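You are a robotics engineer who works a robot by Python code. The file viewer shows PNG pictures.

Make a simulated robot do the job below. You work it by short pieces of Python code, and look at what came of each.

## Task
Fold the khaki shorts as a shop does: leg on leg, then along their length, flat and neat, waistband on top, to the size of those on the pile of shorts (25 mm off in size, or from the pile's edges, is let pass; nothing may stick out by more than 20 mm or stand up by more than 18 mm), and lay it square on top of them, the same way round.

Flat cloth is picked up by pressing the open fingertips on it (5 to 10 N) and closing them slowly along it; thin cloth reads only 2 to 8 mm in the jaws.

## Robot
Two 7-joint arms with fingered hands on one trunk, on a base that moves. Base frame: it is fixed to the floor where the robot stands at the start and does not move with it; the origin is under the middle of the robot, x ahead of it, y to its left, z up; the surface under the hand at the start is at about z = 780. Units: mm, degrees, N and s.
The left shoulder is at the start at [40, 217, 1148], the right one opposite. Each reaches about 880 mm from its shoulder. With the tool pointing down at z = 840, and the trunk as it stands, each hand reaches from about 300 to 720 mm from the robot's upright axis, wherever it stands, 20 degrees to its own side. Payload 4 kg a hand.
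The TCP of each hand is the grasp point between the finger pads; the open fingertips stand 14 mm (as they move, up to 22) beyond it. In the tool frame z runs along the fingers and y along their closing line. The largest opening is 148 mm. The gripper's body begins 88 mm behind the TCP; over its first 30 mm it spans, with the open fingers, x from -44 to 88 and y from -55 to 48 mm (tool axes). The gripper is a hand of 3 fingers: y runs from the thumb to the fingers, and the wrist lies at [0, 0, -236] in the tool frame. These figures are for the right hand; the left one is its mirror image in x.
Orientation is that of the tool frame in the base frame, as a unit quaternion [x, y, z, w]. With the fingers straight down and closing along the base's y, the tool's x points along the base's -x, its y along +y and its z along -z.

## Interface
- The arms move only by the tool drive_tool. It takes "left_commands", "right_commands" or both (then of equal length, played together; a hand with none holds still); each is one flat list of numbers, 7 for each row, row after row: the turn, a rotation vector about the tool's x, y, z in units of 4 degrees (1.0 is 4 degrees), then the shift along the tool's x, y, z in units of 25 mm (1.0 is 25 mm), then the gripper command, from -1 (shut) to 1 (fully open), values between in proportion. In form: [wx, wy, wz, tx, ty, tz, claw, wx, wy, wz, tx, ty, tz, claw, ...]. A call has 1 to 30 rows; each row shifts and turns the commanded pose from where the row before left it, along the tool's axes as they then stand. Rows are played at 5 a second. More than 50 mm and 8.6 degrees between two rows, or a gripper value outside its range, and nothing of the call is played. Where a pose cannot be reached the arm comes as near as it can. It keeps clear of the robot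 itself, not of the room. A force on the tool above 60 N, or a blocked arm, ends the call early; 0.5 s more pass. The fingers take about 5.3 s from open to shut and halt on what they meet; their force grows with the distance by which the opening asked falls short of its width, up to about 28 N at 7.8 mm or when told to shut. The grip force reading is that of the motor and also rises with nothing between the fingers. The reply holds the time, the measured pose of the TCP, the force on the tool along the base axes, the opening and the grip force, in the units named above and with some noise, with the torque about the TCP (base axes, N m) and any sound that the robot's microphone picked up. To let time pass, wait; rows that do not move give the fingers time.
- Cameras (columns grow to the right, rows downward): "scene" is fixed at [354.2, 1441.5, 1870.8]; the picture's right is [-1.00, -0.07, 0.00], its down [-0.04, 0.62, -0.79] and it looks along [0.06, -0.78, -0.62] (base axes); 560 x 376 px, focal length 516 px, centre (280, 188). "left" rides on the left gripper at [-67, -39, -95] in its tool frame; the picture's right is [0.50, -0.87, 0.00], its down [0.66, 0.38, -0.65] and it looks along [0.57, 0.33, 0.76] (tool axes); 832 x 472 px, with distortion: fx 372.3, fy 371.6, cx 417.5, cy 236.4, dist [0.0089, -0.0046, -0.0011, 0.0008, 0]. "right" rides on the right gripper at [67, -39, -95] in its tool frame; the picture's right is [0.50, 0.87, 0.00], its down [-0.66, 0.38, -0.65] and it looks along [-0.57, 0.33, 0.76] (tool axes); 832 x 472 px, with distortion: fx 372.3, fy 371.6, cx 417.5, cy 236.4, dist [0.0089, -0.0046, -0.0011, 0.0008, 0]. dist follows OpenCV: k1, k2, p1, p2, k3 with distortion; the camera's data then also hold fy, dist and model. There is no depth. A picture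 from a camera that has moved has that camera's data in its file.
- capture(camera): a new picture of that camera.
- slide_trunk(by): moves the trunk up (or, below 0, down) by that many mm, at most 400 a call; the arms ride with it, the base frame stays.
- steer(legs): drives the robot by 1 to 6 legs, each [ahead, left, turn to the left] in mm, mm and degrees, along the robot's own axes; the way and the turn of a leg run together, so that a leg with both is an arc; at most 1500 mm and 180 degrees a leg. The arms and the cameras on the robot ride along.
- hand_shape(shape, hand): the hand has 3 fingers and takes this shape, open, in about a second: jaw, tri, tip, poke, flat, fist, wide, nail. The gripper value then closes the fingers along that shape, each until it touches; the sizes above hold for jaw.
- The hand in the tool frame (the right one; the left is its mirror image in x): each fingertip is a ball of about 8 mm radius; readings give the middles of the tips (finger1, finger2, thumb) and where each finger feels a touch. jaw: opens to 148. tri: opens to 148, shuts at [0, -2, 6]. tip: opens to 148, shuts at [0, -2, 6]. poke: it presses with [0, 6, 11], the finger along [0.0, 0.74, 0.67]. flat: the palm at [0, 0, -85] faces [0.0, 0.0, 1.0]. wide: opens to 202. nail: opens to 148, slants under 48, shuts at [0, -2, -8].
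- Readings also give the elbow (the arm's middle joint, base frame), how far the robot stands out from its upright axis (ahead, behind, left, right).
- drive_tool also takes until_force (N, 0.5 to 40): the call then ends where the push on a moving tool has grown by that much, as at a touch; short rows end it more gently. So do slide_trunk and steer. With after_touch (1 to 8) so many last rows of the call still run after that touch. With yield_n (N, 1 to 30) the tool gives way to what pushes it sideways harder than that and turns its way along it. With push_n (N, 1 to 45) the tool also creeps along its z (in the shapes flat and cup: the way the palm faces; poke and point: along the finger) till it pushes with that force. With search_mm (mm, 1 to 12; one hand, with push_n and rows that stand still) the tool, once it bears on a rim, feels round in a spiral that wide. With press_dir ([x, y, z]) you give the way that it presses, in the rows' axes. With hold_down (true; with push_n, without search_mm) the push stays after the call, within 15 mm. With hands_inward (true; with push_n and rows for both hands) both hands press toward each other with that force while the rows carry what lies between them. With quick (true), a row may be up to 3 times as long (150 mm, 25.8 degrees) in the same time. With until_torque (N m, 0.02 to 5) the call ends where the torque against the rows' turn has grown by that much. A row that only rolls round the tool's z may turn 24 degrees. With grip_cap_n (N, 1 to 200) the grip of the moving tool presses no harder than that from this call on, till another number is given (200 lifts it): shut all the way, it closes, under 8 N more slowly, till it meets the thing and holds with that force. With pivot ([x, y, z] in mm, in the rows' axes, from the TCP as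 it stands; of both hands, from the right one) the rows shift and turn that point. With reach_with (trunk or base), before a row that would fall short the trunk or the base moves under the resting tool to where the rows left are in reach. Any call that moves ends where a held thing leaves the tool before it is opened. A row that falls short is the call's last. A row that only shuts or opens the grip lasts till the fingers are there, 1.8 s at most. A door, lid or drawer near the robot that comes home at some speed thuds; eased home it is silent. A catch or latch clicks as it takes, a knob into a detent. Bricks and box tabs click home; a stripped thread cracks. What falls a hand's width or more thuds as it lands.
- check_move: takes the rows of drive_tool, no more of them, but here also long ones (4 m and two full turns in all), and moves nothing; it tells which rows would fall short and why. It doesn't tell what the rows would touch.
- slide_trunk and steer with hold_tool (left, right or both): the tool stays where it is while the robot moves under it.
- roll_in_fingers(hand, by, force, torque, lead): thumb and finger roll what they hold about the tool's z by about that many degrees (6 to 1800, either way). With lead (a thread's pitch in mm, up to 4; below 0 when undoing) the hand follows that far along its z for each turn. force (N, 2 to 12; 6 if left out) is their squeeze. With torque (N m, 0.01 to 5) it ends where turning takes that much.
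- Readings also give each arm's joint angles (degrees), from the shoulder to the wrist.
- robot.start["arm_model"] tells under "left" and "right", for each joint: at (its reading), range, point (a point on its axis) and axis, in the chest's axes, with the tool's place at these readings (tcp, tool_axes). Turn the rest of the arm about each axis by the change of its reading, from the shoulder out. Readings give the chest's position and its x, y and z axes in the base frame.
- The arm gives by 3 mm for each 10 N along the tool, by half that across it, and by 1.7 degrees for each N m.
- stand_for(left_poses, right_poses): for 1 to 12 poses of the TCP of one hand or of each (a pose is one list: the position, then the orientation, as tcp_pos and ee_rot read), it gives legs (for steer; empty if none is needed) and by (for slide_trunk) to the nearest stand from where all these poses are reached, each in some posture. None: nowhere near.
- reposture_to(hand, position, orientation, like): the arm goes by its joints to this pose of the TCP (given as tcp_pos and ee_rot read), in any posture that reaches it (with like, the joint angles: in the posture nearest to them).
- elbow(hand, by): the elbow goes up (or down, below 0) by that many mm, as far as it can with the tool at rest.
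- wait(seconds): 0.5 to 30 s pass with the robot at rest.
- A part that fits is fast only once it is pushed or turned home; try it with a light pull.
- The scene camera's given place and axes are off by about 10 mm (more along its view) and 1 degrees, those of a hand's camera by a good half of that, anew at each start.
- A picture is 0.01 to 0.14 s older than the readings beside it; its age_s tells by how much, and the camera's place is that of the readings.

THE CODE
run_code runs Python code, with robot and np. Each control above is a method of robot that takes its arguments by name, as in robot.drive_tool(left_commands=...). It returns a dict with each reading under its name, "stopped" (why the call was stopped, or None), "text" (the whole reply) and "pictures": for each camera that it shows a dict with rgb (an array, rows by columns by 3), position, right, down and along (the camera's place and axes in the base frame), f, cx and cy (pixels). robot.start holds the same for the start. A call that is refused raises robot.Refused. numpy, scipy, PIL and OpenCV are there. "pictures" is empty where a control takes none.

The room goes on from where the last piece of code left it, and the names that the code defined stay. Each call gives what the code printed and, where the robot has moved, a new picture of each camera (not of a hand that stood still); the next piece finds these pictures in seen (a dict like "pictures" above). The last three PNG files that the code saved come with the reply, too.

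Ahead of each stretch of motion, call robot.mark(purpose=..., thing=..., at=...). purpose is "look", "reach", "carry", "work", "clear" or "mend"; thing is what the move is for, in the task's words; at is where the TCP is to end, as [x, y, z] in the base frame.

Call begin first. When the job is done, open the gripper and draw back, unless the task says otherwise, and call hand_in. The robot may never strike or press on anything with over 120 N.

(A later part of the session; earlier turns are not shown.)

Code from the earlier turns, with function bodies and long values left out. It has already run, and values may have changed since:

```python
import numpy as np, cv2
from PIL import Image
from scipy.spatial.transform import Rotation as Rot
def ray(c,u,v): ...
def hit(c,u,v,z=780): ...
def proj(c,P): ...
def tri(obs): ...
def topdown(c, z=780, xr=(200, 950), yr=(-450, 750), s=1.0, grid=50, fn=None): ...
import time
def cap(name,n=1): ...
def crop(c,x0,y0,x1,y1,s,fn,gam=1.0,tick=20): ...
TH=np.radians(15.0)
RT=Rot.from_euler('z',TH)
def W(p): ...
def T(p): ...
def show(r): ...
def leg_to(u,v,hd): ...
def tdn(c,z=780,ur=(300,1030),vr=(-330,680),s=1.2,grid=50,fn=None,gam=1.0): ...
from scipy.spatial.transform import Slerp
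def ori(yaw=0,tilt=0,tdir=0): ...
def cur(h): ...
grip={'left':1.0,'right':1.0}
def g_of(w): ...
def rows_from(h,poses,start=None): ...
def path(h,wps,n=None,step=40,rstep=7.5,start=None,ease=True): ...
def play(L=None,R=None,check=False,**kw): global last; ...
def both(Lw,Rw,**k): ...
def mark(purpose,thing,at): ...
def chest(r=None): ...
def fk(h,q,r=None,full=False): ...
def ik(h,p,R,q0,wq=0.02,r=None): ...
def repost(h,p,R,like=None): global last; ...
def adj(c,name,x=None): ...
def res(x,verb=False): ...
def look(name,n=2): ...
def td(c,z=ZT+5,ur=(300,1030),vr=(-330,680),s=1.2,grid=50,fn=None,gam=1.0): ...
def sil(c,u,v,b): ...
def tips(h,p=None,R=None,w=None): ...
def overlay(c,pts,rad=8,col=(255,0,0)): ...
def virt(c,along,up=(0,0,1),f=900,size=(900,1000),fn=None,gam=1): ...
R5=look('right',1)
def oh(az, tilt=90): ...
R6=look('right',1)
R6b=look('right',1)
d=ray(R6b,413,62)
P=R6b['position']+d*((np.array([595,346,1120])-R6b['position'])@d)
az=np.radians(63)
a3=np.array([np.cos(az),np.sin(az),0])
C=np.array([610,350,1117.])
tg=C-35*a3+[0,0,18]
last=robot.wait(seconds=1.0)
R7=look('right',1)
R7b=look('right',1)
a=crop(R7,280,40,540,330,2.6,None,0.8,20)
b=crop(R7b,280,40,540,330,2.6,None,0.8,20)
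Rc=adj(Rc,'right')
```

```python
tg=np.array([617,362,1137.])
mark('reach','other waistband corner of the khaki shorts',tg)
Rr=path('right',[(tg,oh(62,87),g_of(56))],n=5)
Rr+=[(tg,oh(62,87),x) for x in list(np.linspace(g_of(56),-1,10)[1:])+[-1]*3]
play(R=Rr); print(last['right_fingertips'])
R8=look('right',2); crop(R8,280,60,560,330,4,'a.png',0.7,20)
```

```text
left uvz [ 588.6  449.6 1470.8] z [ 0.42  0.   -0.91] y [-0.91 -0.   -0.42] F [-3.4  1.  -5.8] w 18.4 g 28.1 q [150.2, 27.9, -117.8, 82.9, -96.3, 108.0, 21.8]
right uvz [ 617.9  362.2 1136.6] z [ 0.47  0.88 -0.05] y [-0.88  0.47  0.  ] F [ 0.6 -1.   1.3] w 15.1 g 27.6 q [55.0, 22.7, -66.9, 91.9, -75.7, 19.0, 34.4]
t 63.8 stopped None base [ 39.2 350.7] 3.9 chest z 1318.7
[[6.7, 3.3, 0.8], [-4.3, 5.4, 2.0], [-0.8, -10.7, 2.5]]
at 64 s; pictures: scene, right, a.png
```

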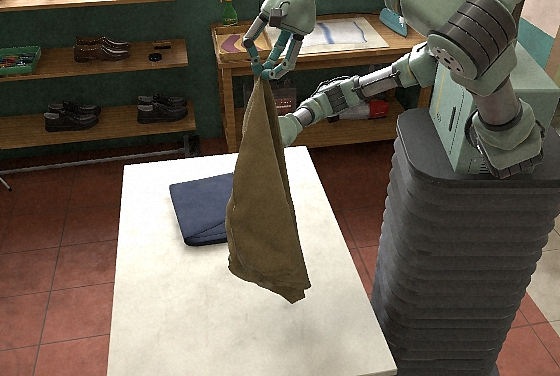

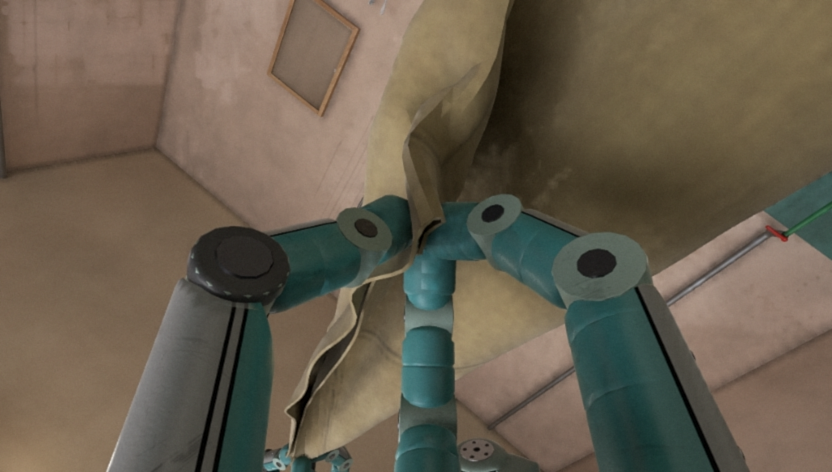

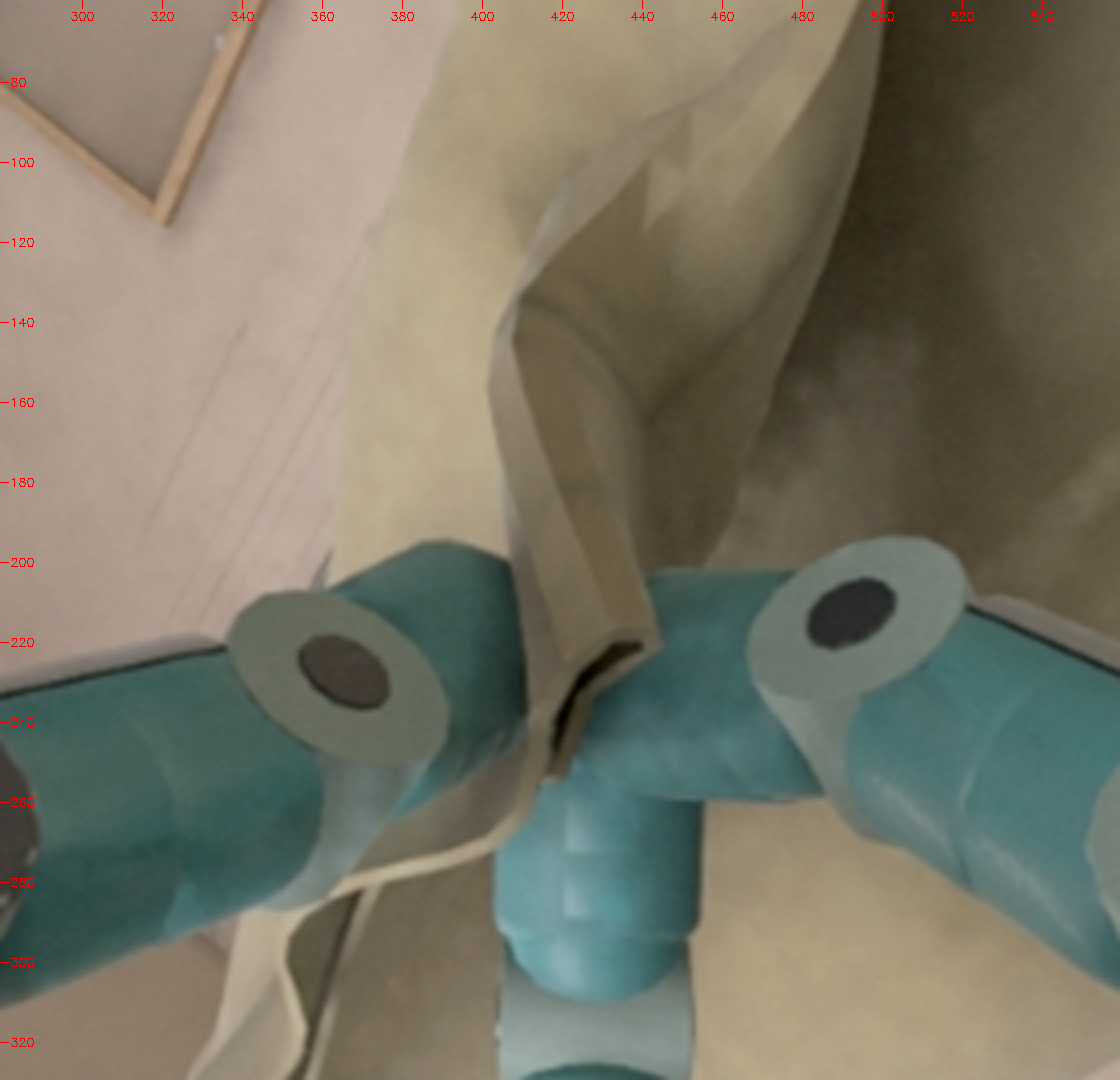

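```python
def rb(a,l,z):
    b=last['robot x, y, heading']; h=np.radians(b[2])-TH; B=T([b[0],b[1],0])
    return np.array([B[0]+a*np.cos(h)-l*np.sin(h),B[1]+a*np.sin(h)+l*np.cos(h),z])
hd=last['robot x, y, heading'][2]-15
pl=rb(420,172,1335); pr=rb(420,-172,1335)
mark('work','khaki shorts',pl)
pl0,_=cur('left'); pr0,_=cur('right')
Lw=[(pl,ori(90+hd,25,hd),-1)]
Rw=[((pr0+pr)/2+[0,-40,-25],Slerp([0,1],Rot.concatenate([cur('right')[1],ori(90+hd,25,hd)]))(0.5),-1),(pr,ori(90+hd,25,hd),-1)]
L=path('left',Lw,n=18); Rr=path('right',Rw,n=18)
print([round(np.linalg.norm(a[0]-b[0])) for a,b in zip(L,Rr)])
r=play(L=L,R=Rr,check=True)
if 'every row' in r['text']: play(L=L,R=Rr); last=robot.wait(seconds=1.0)
```

```text
[341, 331, 323, 316, 312, 310, 311, 313, 318, 313, 311, 311, 312, 316, 322, 329, 338, 344]
every row is in reach
left fingertips at the last pose, as now bent (base frame): [[351.0, 555.0, 1331.0], [352.0, 540.0, 1331.0], [364.0, 549.0, 1337.0]]
right fingertips at the last pose, as now bent (base frame): [[374.0, 199.0, 1333.0], [372.0, 210.0, 1331.0], [387.0, 206.0, 1337.0]]
left uvz [ 483.9  437.4 1336.1] z [ 0.42 -0.08 -0.91] y [-0.89  0.18 -0.42] F [-3.7 -1.7 -4.1] w 18.4 g 28.3 q [144.9, 40.8, -109.0, 124.4, -99.2, 94.1, 49.6]
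right uvz [ 416.7  101.2 1336.5] z [ 0.42 -0.08 -0.91] y [-0.89  0.17 -0.42] F [ 2.5  1.2 -0.9] w 14.6 g 27.9 q [140.4, 42.1, -102.8, 124.7, -103.0, 100.2, 48.6]
t 68.4 stopped None base [ 39.2 350.7] 3.9 chest z 1318.8
at 70 s; pictures: scene, right, left
```

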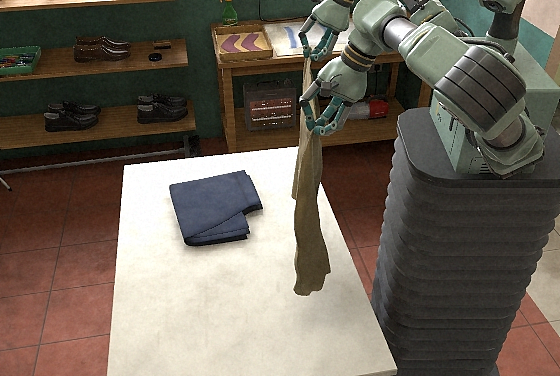

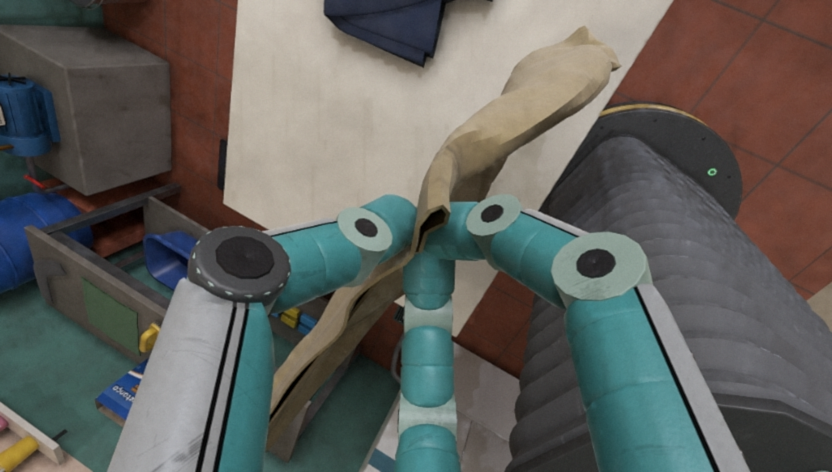

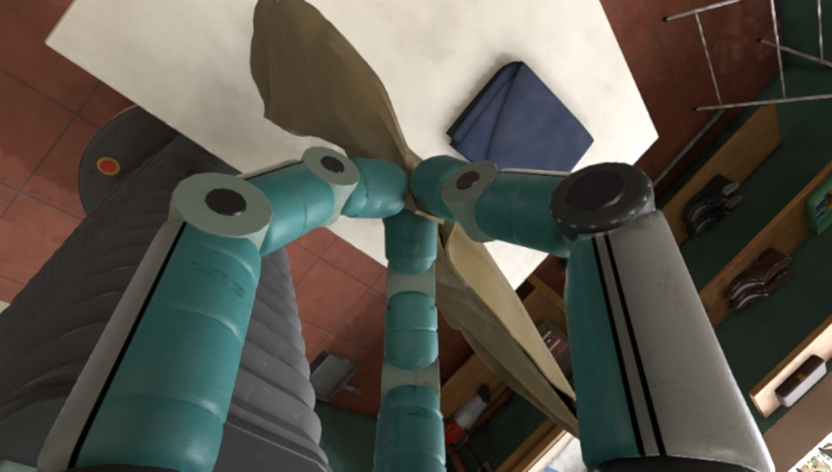

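```python
SC=look('scene',2); Lc=look('left',1); Rc=look('right',1)
a=crop(SC,270,130,350,310,5,None,0.7,10); b=crop(Rc,420,10,640,235,4,None,0.8,20)
Image.fromarray(np.hstack([a,b])).save('a.png')
crop(Lc,230,0,440,180,5,'b.png',0.6,20)
# intersect with the hanging plane
pl,_=cur('left'); pr,_=cur('right'); e=(pl-pr); e[2]=0; e/=np.linalg.norm(e); nrm=np.array([e[1],-e[0],0])
def onplane(c,u,v,off=0):
    d=ray(c,u,v); return c['position']+d*(((pl-c['position'])@nrm+off)/(d@nrm))
print(tri([(Rc,585,27),(SC,293,197)]), tri([(Lc,270,0),(SC,298,293)]), tri([(Lc,265,117),(SC,330,272)]))
```

```text
(array([421.7895877 ,   7.18591036, 798.498982  ]), [16.010835580511383, 16.010835580511525]) (array([534.00819574, 503.31892908, 916.65250394]), [6.219641808163092, 6.219641808163153]) (array([427.6863092 , 427.27126476, 886.41785337]), [0.7788290512376214, 0.7788290512376785])
at 72 s; pictures: a.png, b.png
```

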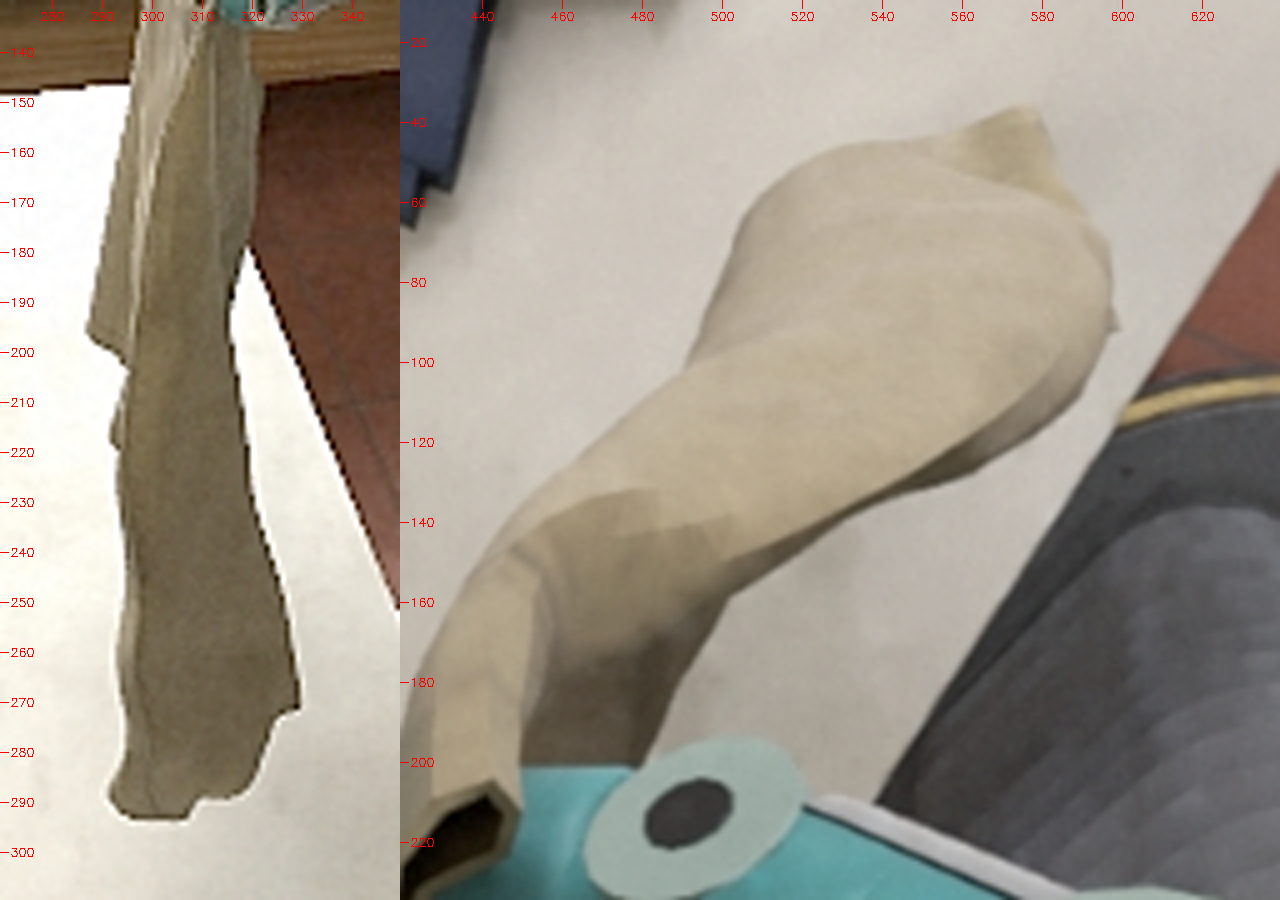

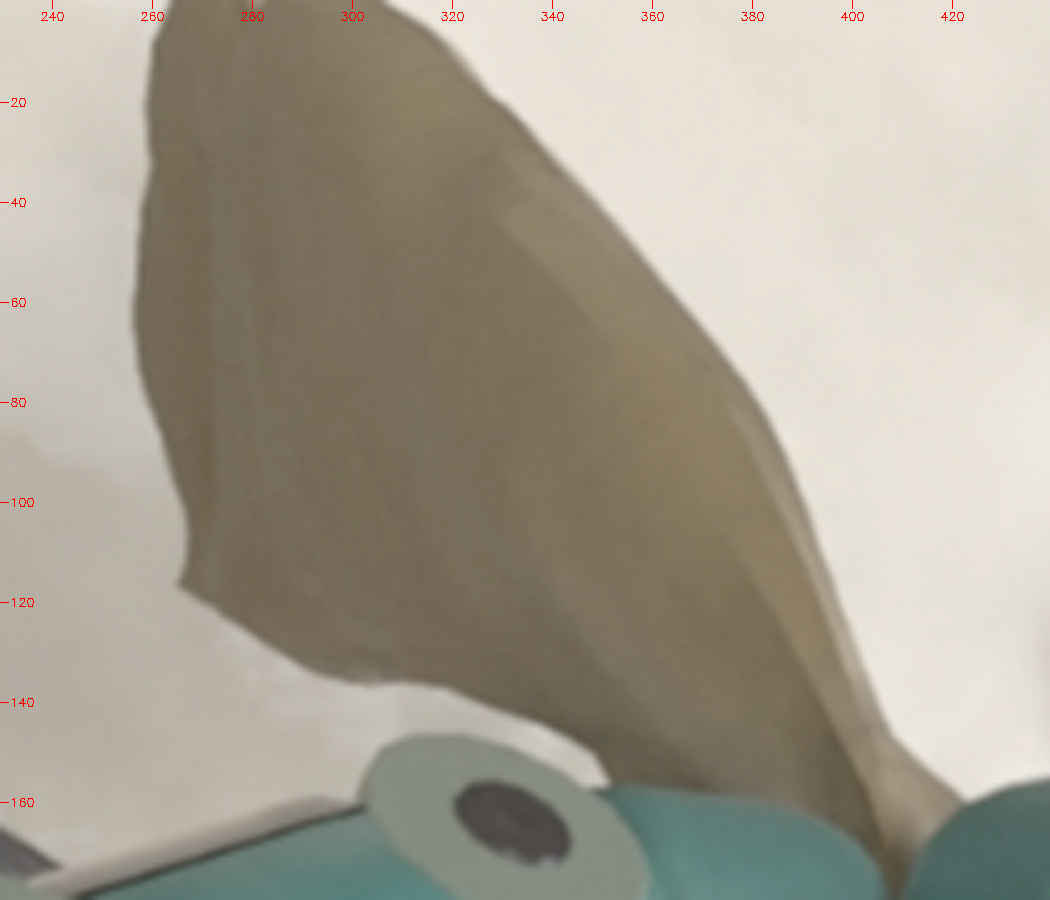

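```python
mark('work','khaki shorts',(430,542,1266))
last=robot.steer(legs=[leg_to(10,370,15.3)]); show(last)
last=robot.slide_trunk(by=-60); show(last)
VC=368
def pair(u,z,tilt,half=172,vc=None,g=-1,yl=90,yr=90):
    vc=VC if vc is None else vc
    return ((u,vc+half,z),ori(yl,tilt,0),g),((u,vc-half,z),ori(yr,tilt,0),g)
w1=[pair(312,1268,8)]
w2=[pair(380,1205,12),pair(600,1000,25),pair(770,835,38),pair(800,804,40)]
L1=path('left',[w[0] for w in w1],n=8); R1=path('right',[w[1] for w in w1],n=8)
L2_=path('left',[w[0] for w in w2],n=20,start=L1[-1][:2]); R2_=path('right',[w[1] for w in w2],n=20,start=R1[-1][:2])
r=play(L=L1+L2_,R=R1+R2_,check=True)
```

```text
left uvz [ 430.6  541.3 1335.1] z [ 0.42  0.   -0.91] y [-0.91 -0.   -0.42] F [-3.5 -2.6 -4.3] w 18.4 g 28.0 q [144.8, 40.8, -109.1, 124.4, -99.2, 94.1, 49.6]
right uvz [ 430.6  198.1 1335.4] z [ 0.42  0.   -0.91] y [-0.91 -0.01 -0.42] F [ 2.2  1.5 -0.5] w 14.6 g 27.9 q [140.4, 42.1, -102.9, 124.8, -103.1, 100.2, 48.7]
t 74.7 stopped None base [ 10.  367.2] 15.5 chest z 1318.8
left uvz [ 428.7  541.9 1276.9] z [ 0.42  0.   -0.91] y [-0.91 -0.   -0.42] F [-3.2 -1.6 -4. ] w 18.4 g 27.7 q [144.8, 40.7, -108.8, 124.2, -99.2, 94.5, 49.4]
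right uvz [ 429.   199.8 1276.8] z [ 0.42  0.   -0.91] y [-0.91 -0.01 -0.42] F [ 2.4  1.1 -0.9] w 14.6 g 27.5 q [140.6, 42.0, -102.9, 124.6, -103.0, 100.3, 48.7]
t 76.2 stopped None base [ 10.  367.2] 15.6 chest z 1258.3
left hand would fall short: row 28 (row 28: the arm is stretched; short by 16.0 mm and 1.0 degrees; the last pose is in reach with the trunk moved by -50.0 mm; with reach_with the robot looks for a place from which the rows are in reach)
right hand would fall short: row 28 (row 28: the arm is stretched; short by 12.0 mm and 1.0 degrees; the last pose is in reach with the trunk moved by -50.0 mm; with reach_with the robot looks for a place from which the rows are in reach)
left fingertips at the last pose, as now bent (base frame): [[630.0, 736.0, 797.0], [634.0, 721.0, 797.0], [642.0, 732.0, 806.0]]
right fingertips at the last pose, as now bent (base frame): [[722.0, 391.0, 799.0], [719.0, 401.0, 798.0], [732.0, 399.0, 807.0]]
at 76 s; pictures: scene, right, left
```

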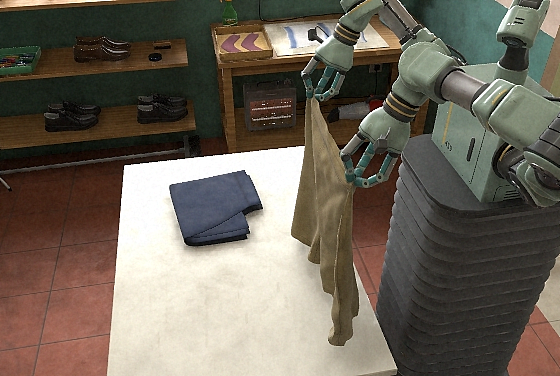

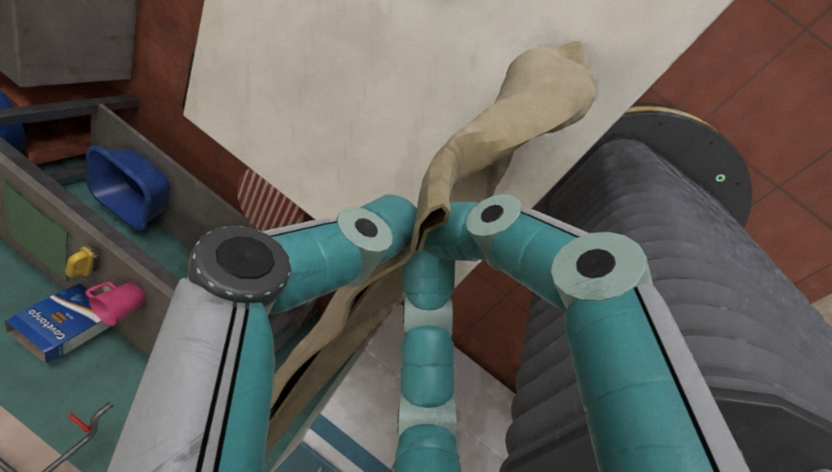

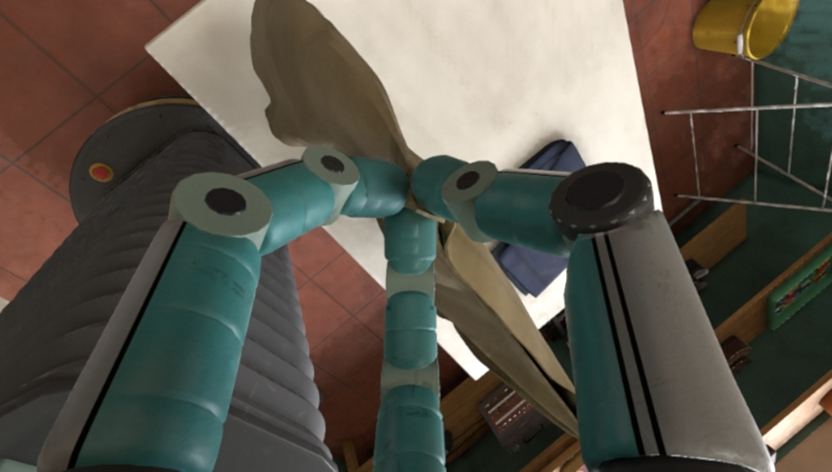

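```python
VC=370
w1=[pair(305,1272,8)]
w2=[pair(370,1205,12),pair(590,1000,26),pair(755,835,40),pair(785,806,42)]
L1=path('left',[w[0] for w in w1],n=7); R1=path('right',[w[1] for w in w1],n=7)
L2_=path('left',[w[0] for w in w2],n=20,start=L1[-1][:2]); R2_=path('right',[w[1] for w in w2],n=20,start=R1[-1][:2])
r=play(L=L1+L2_,R=R1+R2_,check=True)
if 'every row' in r['text']:
    mark('work','khaki shorts',(785,542,806))
    play(L=L1+L2_,R=R1+R2_)
SC=look('scene',3); td(SC,fn='a.png',vr=(-250,700),s=1.4)
```

```text
every row is in reach
left fingertips at the last pose, as now bent (base frame): [[615.0, 733.0, 799.0], [619.0, 719.0, 799.0], [627.0, 729.0, 809.0]]
right fingertips at the last pose, as now bent (base frame): [[707.0, 389.0, 801.0], [705.0, 399.0, 800.0], [717.0, 397.0, 809.0]]
left uvz [787.6 541.6 803.8] z [ 0.67 -0.   -0.75] y [-0.75 -0.   -0.67] F [-3.9 -1.4 -1.5] w 17.3 g 28.0 q [68.7, 6.2, -112.3, 26.4, -119.7, 27.8, 41.4]
right uvz [787.8 198.4 804.8] z [ 0.67 -0.   -0.74] y [-0.74  0.   -0.67] F [2.  1.6 2.4] w 14.0 g 27.5 q [68.2, 8.8, -107.7, 30.4, -128.6, 30.3, 45.1]
t 85.2 stopped None base [ 10.  367.2] 15.6 chest z 1259.0
at 85 s; pictures: scene, right, left, a.png
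```

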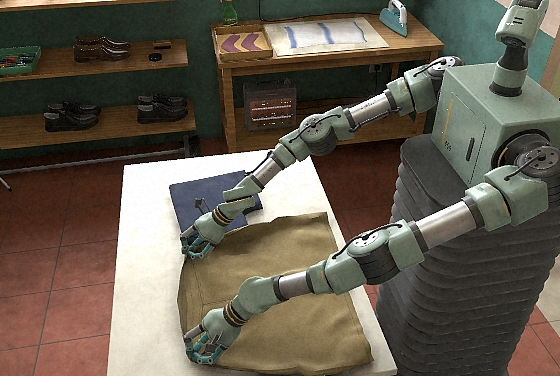

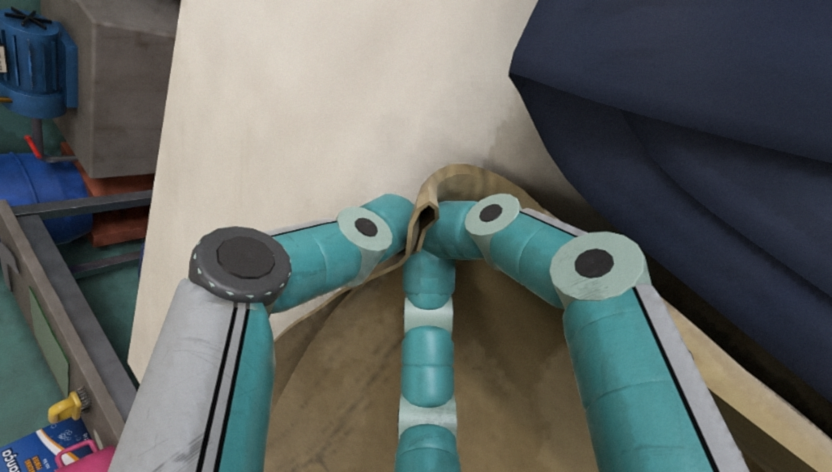

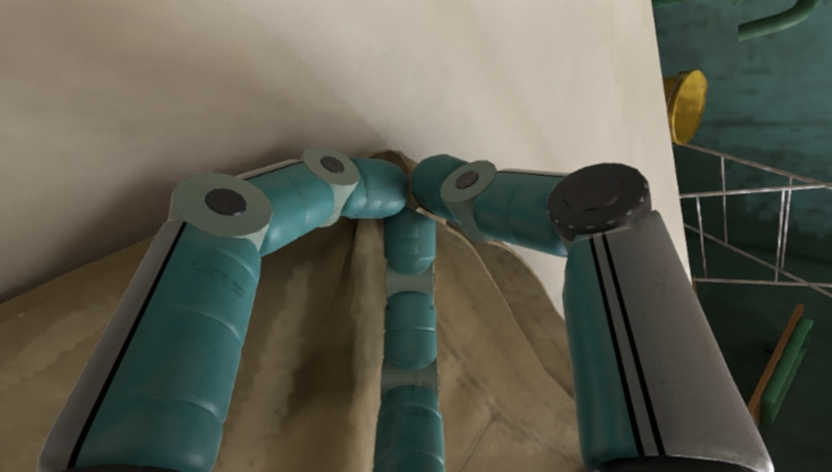

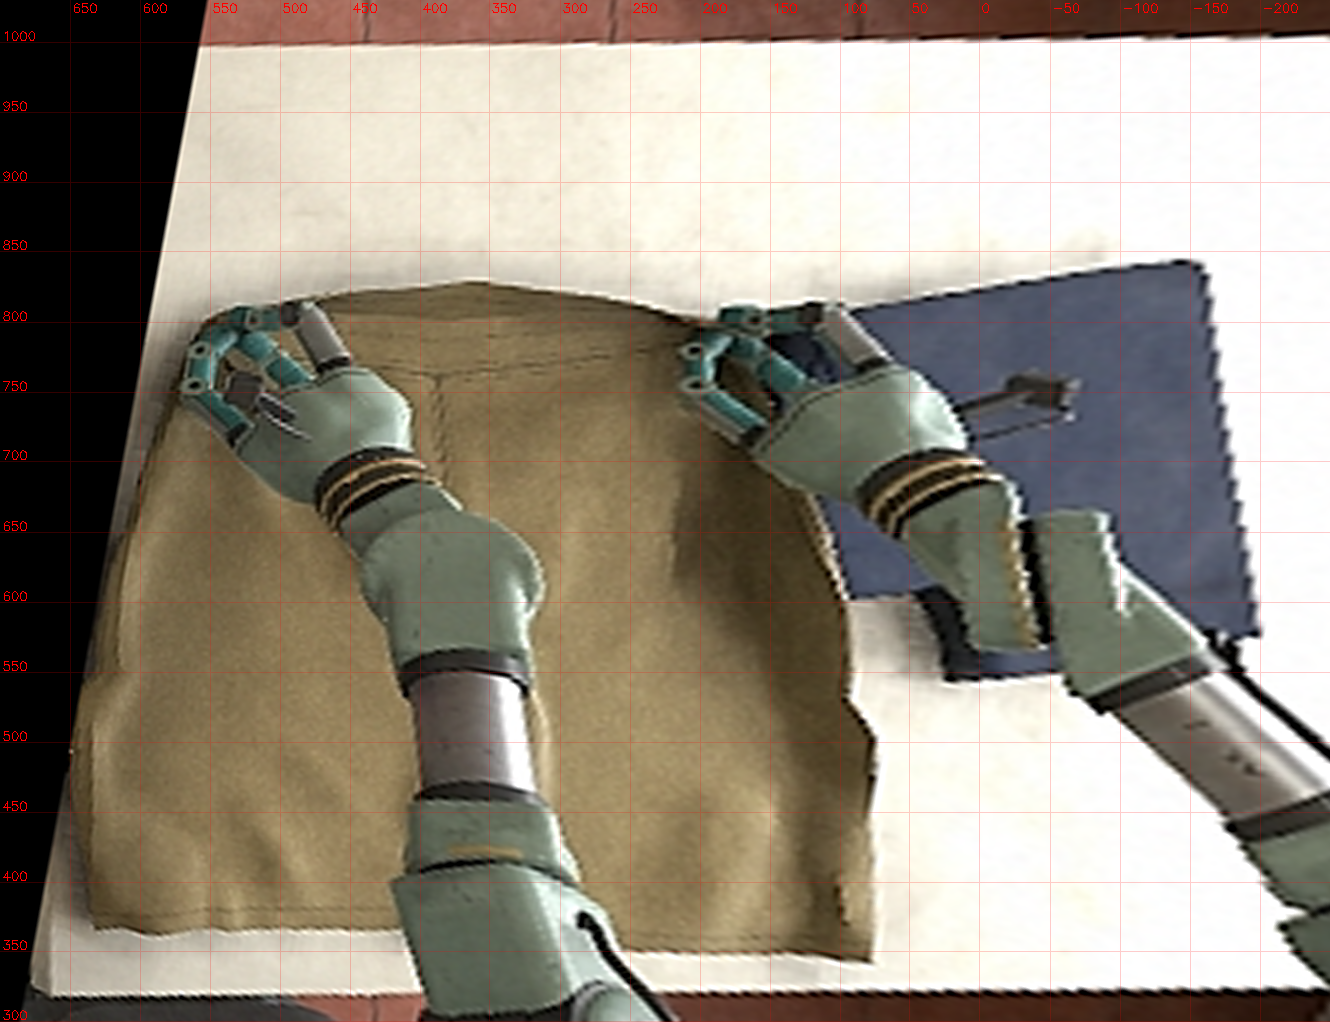

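```python
def fake(u,v,hd,z):
    R=(RT*Rot.from_euler('z',hd,degrees=True)).as_matrix()
    p=W([u,v,z])+R@np.array([6,0,0])
    return {'chest position':p,'chest axes':R.T}
def segs(h,q,r):
    P,R,pts=fk(h,q,r,full=True)
    cam=P+R.apply([67 if h=='right' else -67,-39,-95])
    return [(pts[1],pts[3],55),(pts[3],pts[5],48),(pts[5],P-R.apply([0,0,50]),52),(P-R.apply([0,0,130]),cam,22)]
def sd(a,b,c,d):
    t=np.linspace(0,1,15)[:,None]; A=a+t*(b-a); B=c+t*(d-c)
    return np.linalg.norm(A[:,None]-B[None],axis=2).min()
def clear(qL,qR,r):
    sl=segs('left',qL,r); sr=segs('right',qR,r)
    aa=min(sd(a,b,c,d)-r1-r2 for a,b,r1 in sl for c,d,r2 in sr)
    cp=T(r['chest position']); col=1e3
    for ss in (sl,sr):
        for a,b,r1 in ss[1:]:
            for t in np.linspace(0,1,8):
                p=a+t*(b-a); col=min(col,max(np.linalg.norm(p[:2]-cp[:2])-228,p[2]-(cp[2]-130))-r1)
    return round(aa),round(col)
def ev(base,seq,qL=None,qR=None):
    r=fake(*base); qL=np.array([70,25,-100,80,-90,70,60.]) if qL is None else qL; qR=np.array(last['right_joint angles']) if qR is None else qR
    for (pl,Rl),(pr,Rr) in seq:
        qL,e1,a1=ik('left',np.array(pl,float),Rl,qL,r=r); qR,e2,a2=ik('right',np.array(pr,float),Rr,qR,r=r)
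        print(qL.round().astype(int),round(e1),round(a1),qR.round().astype(int),round(e2),round(a2),clear(qL,qR,r))
    return qL,qR
for b,ride in (((40,-100,45,1160),270),((30,-60,40,1160),260),((20,-40,30,1160),260)):
    print(b)
    q=ev(b,[(((362,95,795),ori(180)),((790,210,820),ori(90,35,50))),(((365,235,1020),ori(180)),((795,240,905),ori(45,35,50)))])
    ev((b[0],b[1]+ride,b[2],b[3]),[(((365,235+ride,1020),ori(180)),((795,240+ride,905),ori(45,35,50))),(((375,570,930),ori(180)),((795,525,860),ori(-15,38,45))),(((380,620,800),ori(180)),((800,545,805),ori(-70,40,45)))],*q)
```

```text
(40, -100, 45, 1160)
[  83   -1 -107  100 -127   90  123] 0 0 [  79   33  -98   54 -116   47   63] 0 0 (177, 90)
[ 106   14  -96   95 -107  105   92] 0 0 [  85   30  -93   51 -118   58  100] 0 0 (246, 179)
[ 106   14  -96   95 -107  105   92] 0 0 [  85   30  -93   51 -118   58  100] 0 0 (246, 179)
[  97   17 -101   88 -112   98   85] 0 0 [  76   27  -82   48 -133   57  164] 0 0 (246, 205)
[  84   17 -105   75 -116   86   79] 0 0 [  72    8   -9    4 -162   44  170] 9 7 (264, 195)
(30, -60, 40, 1160)
[  81   -2 -106  102 -129   92  129] 0 0 [  78   30  -97   52 -113   46   56] 0 0 (157, 72)
[ 106   16  -94  101 -109  107  100] 0 0 [  85   27  -93   49 -115   58   95] 0 0 (239, 160)
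[ 106   16  -94  101 -109  107  100] 0 0 [  85   27  -93   49 -115   58   95] 0 0 (239, 160)
[  97   21 -100   95 -114   99   93] 0 0 [  77   22  -83   43 -128   54  158] 0 0 (245, 204)
[  84   21 -104   83 -119   87   87] 0 0 [  72    5  -10    4 -162   43  170] 6 5 (253, 186)
(20, -40, 30, 1160)
[  80    5 -104  106 -132   94  136] 0 0 [  76   11  -89   26 -104   50   31] 0 0 (101, 69)
[ 105   25  -92  108 -111  109  108] 0 0 [  84    2  -86   10 -102   59   64] 0 0 (161, 155)
[ 105   25  -92  108 -111  109  108] 0 0 [  84    2  -86   10 -102   59   64] 0 0 (162, 155)
[  96   31  -98  104 -117  101  101] 0 0 [  79    0  -86   11 -106   48  132] 6 1 (203, 160)
[  83   33 -102   93 -123   88   96] 0 0 [  75   -3 -145    4  -25   34  170] 26 6 (240, 146)
at 85 s; pictures: none, as the robot has not moved
```

```python
mark('clear','waistband corner of the khaki shorts',(450,480,1080))
p,R=cur('left')
L=[(p+[1.5*i,0,1.0*i],R,g) for i,g in enumerate([g_of(20),g_of(28),g_of(36),g_of(42),g_of(44),g_of(44)],1)]
grip['left']=g_of(44)
L+=path('left',[(p+[22,3,55],R,g_of(44))],n=3,start=L[-1][:2])
L+=path('left',[((700,530,1000),ori(105,20,0),g_of(56)),((450,480,1080),ori(130),g_of(56))],n=16,start=L[-1][:2])
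r=play(L=L,check=True)
if 'every row' in r['text']: play(L=L)
SC=look('scene',3); td(SC,fn='a.png',vr=(-100,700),ur=(280,900),s=1.6)
```

```text
every row is in reach
left fingertips at the last pose, as now bent (base frame): [[299.0, 581.0, 1076.0], [311.0, 572.0, 1077.0], [313.0, 588.0, 1076.0]]
left uvz [ 446.8  481.3 1078.7] z [ 0.  0. -1.] y [-0.77 -0.64 -0.  ] F [-3.5  0.2 -2.5] w 53.7 g 0.0 q [99.4, 31.3, -91.3, 114.0, -117.0, 109.6, 86.7]
right uvz [787.8 198.  804.1] z [ 0.67 -0.   -0.74] y [-0.74 -0.   -0.67] F [ 1.9 -0.3  0.6] w 12.2 g 12.4 q [68.1, 8.8, -107.7, 30.2, -128.6, 30.2, 45.1]
t 91.6 stopped None base [ 10.  367.2] 15.6 chest z 1259.0
at 92 s; pictures: scene, left, a.png
```

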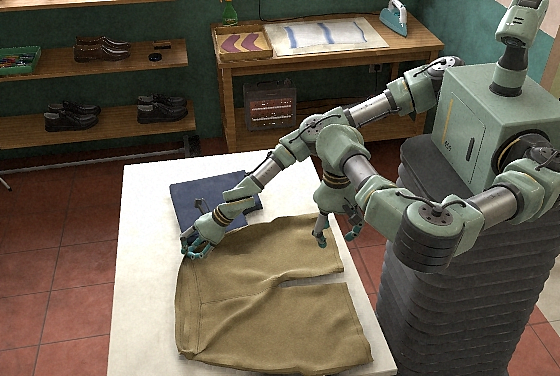

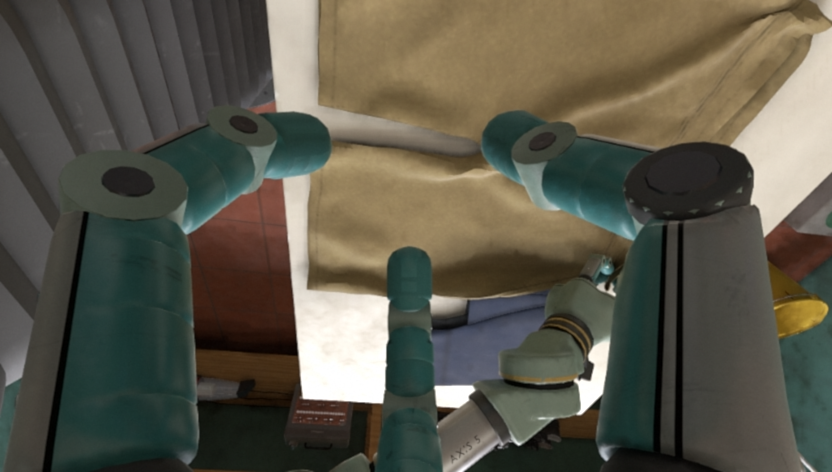

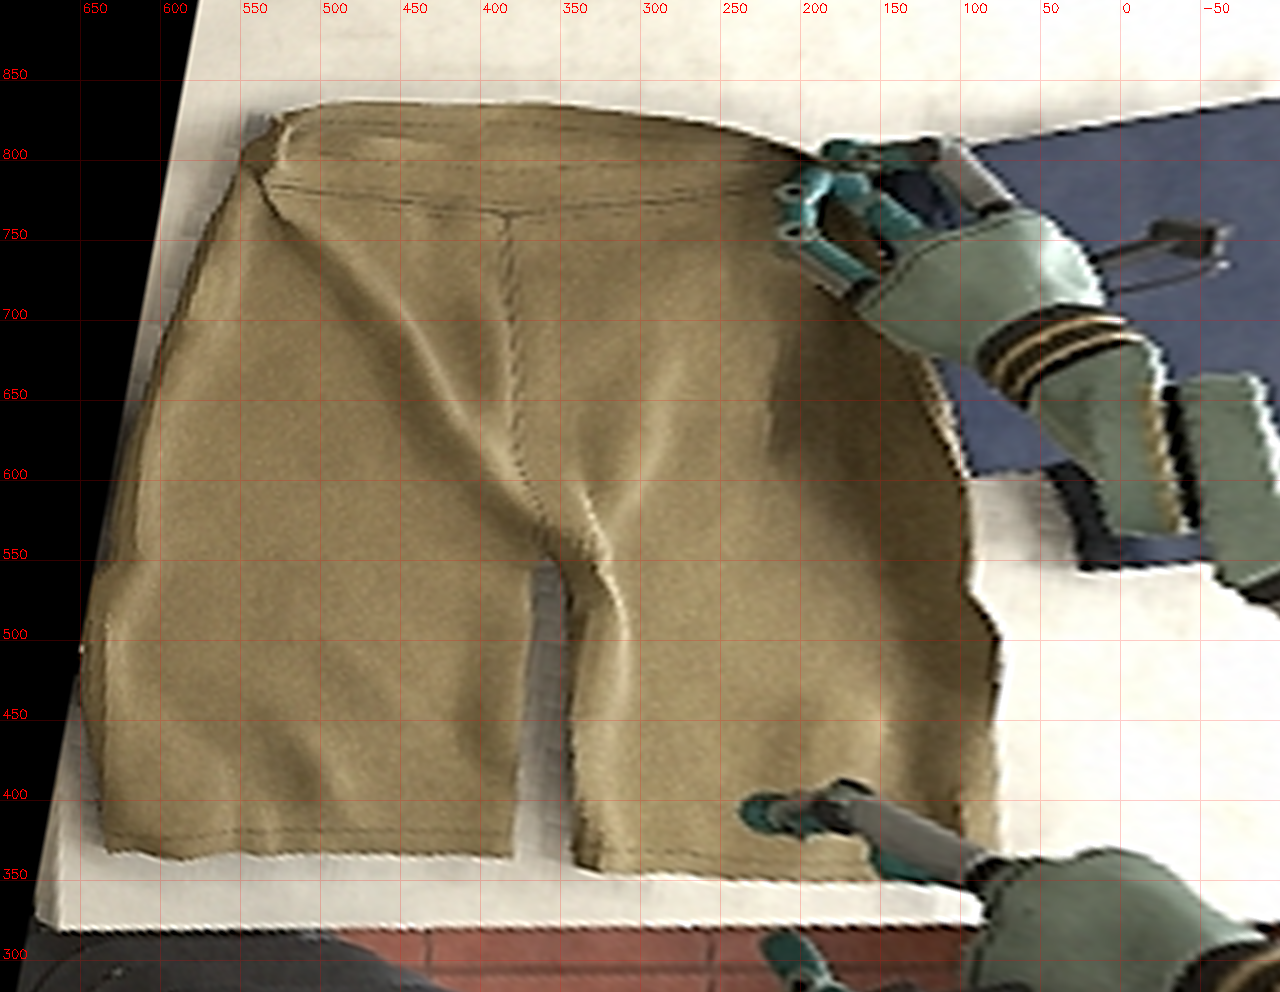

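```python
Rc=look('right',2); Lc=look('left',2)
crop(Rc,300,120,560,330,4,'a.png',0.7,20)
crop(Lc,600,0,832,160,5,'b.png',0.8,20)
td(Lc,fn='c.png',vr=(-50,700),ur=(280,900),s=1.6)
print(last['right_fingertips'])
```

```text
[[6.0, 3.9, 1.6], [-5.1, 5.4, 1.8], [-0.4, -10.9, 4.0]]
at 92 s; pictures: a.png, b.png, c.png
```

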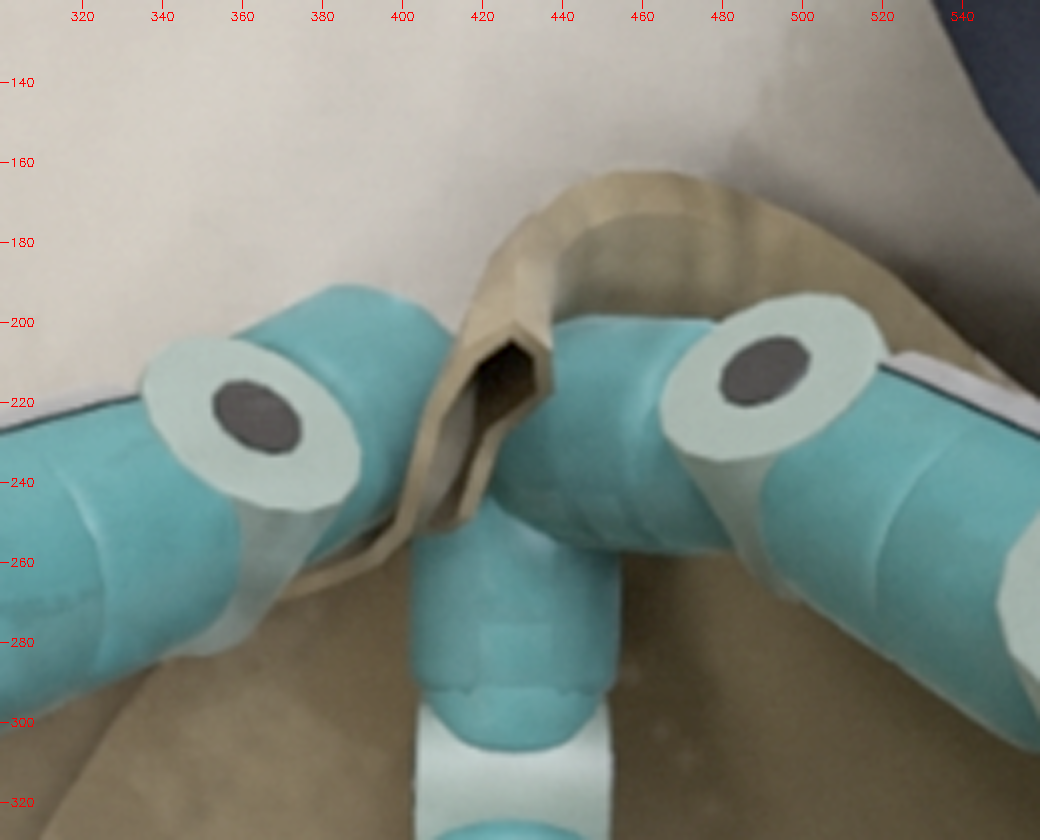

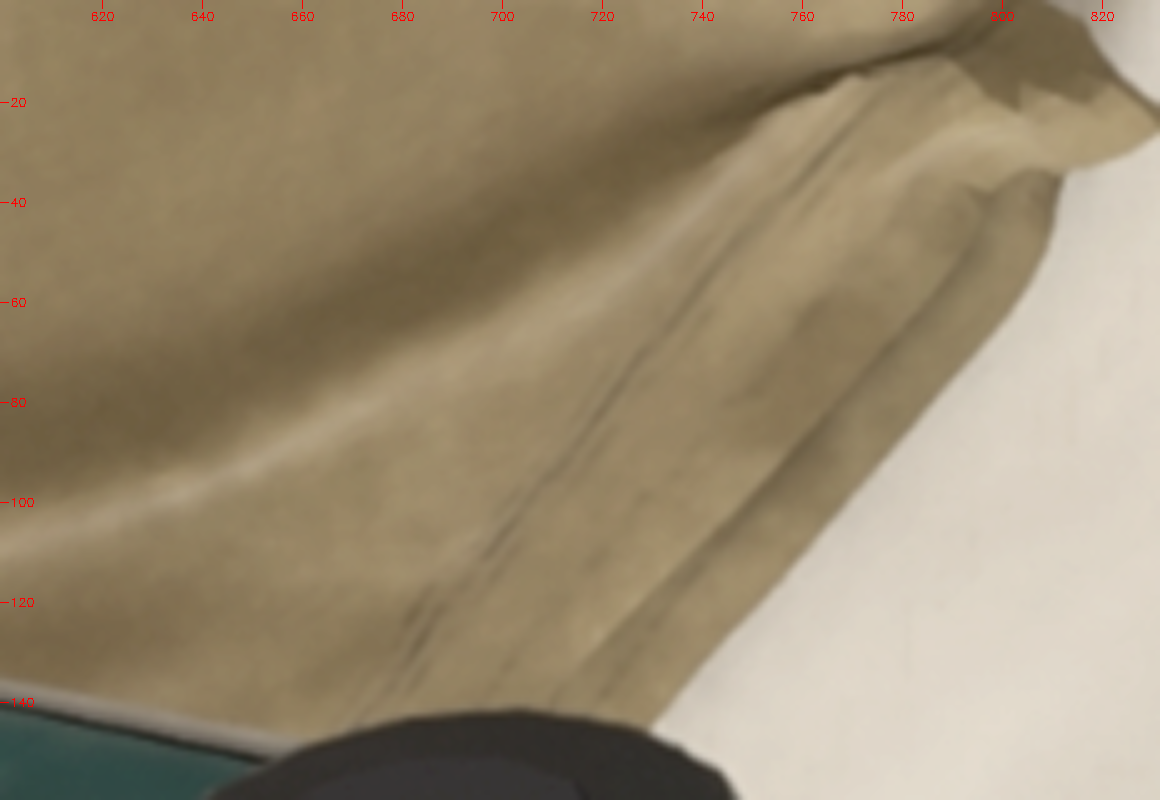

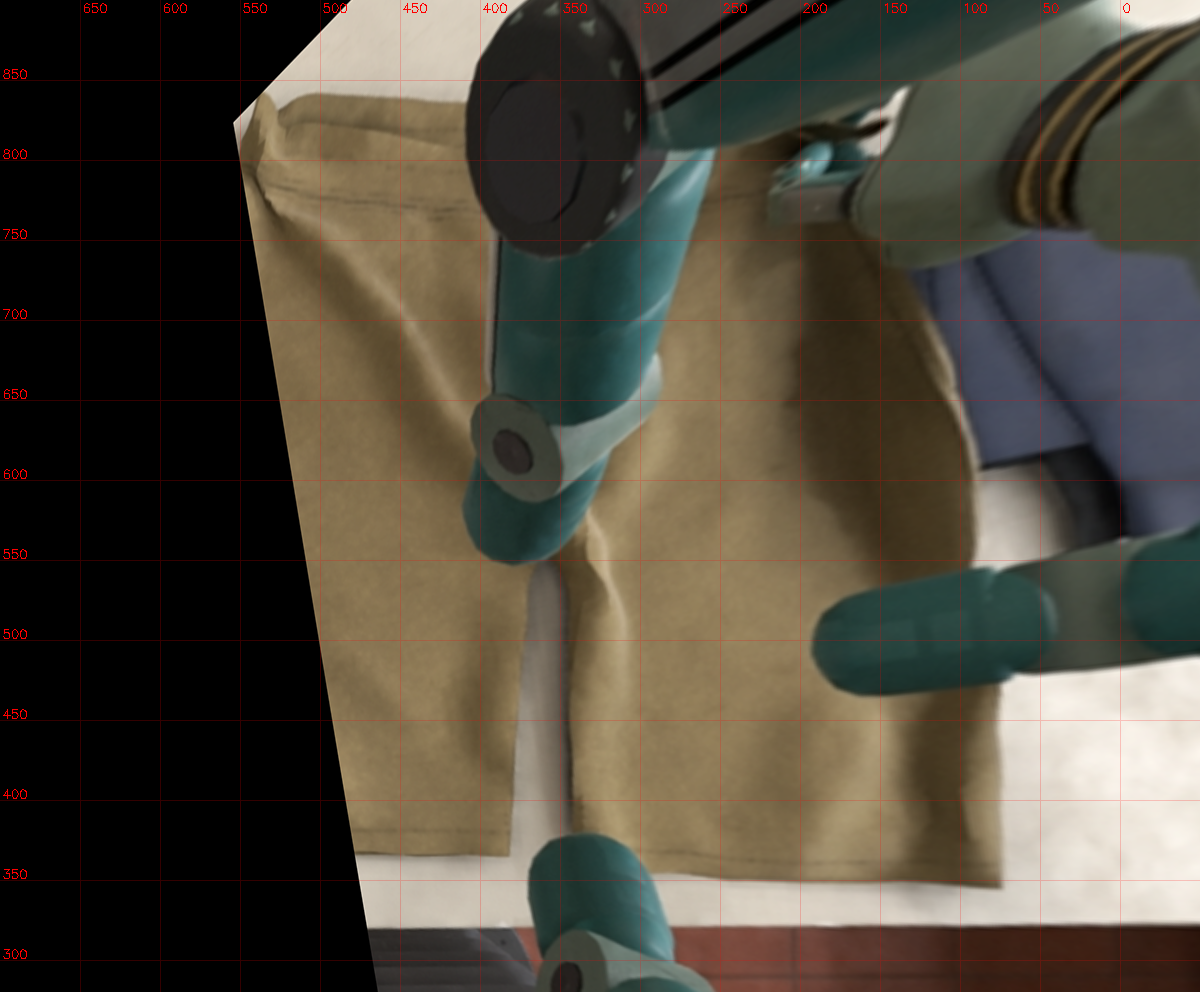

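```python
mark('reach','hem corner of the right leg',(300,280,980))
play(R=path('right',[((790,208,822),ori(90,42,8),-1)],n=3))
last=robot.slide_trunk(by=-100,hold_tool='right'); show(last)
last=robot.steer(legs=[leg_to(35,-80,60)],hold_tool='right'); show(last); print(last['text'][:300])
```

```text
left uvz [ 446.4  481.  1078.5] z [ 0.  0. -1.] y [-0.77 -0.64 -0.  ] F [-3.8  0.1 -2.1] w 53.7 g 0.0 q [99.3, 31.3, -91.2, 114.0, -117.0, 109.6, 86.7]
right uvz [788.  207.5 822.7] z [ 0.66  0.1  -0.74] y [-0.75  0.03 -0.66] F [ 2.1 -1.3 -0.8] w 12.2 g 12.6 q [69.8, 13.0, -104.9, 37.2, -124.5, 28.8, 42.3]
t 93.8 stopped None base [ 10.1 367.2] 15.6 chest z 1259.0
left uvz [446.4 481.1 979.1] z [ 0.  0. -1.] y [-0.77 -0.64 -0.  ] F [-3.5 -0.1 -1.4] w 53.7 g 0.0 q [100.1, 31.3, -91.9, 113.9, -116.1, 108.9, 86.8]
right uvz [786.7 208.  824.4] z [ 0.66  0.1  -0.74] y [-0.75  0.03 -0.66] F [ 2.4 -0.2 -0.1] w 12.2 g 12.8 q [82.9, 20.8, -109.5, 58.0, -130.0, 40.2, 50.8]
t 95.9 stopped None base [ 10.  367.2] 15.6 chest z 1157.7
left uvz [268.  306.4 978. ] z [ 0.  0. -1.] y [-0.1 -1.  -0. ] F [-2.9 -2.5 -2.1] w 53.7 g 0.0 q [100.0, 31.2, -92.0, 113.9, -116.2, 108.8, 86.9]
right uvz [786.4 210.3 823.6] z [ 0.66  0.1  -0.75] y [-0.75  0.03 -0.66] F [ 0.7  1.2 -1.1] w 12.2 g 12.2 q [84.8, 25.9, -113.7, 61.6, -148.2, 70.0, 83.4]
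t 105.5 stopped None base [ 34.6 -79.4] 59.8 chest z 1158.0
clock: 105.5
left_tcp_pos: [179.6, 365.3, 978.0]
left_ee_rot: [0.997, 0.081, 0.0, -0.001]
left_wrist_force: [-2.1, -3.2, -2.1]
left_moment: [0.43, -0.46, -0.07]
left_gripper_width: 53.7
left_grip_force: 0.0
left_shape: jaw
left_fingertips: [[-31.3, 17.2, 6.5], [30.7, 18.3, 7.6], [-0.3, -35.5, 6.0]]
at 106 s; pictures: scene, right, left
```

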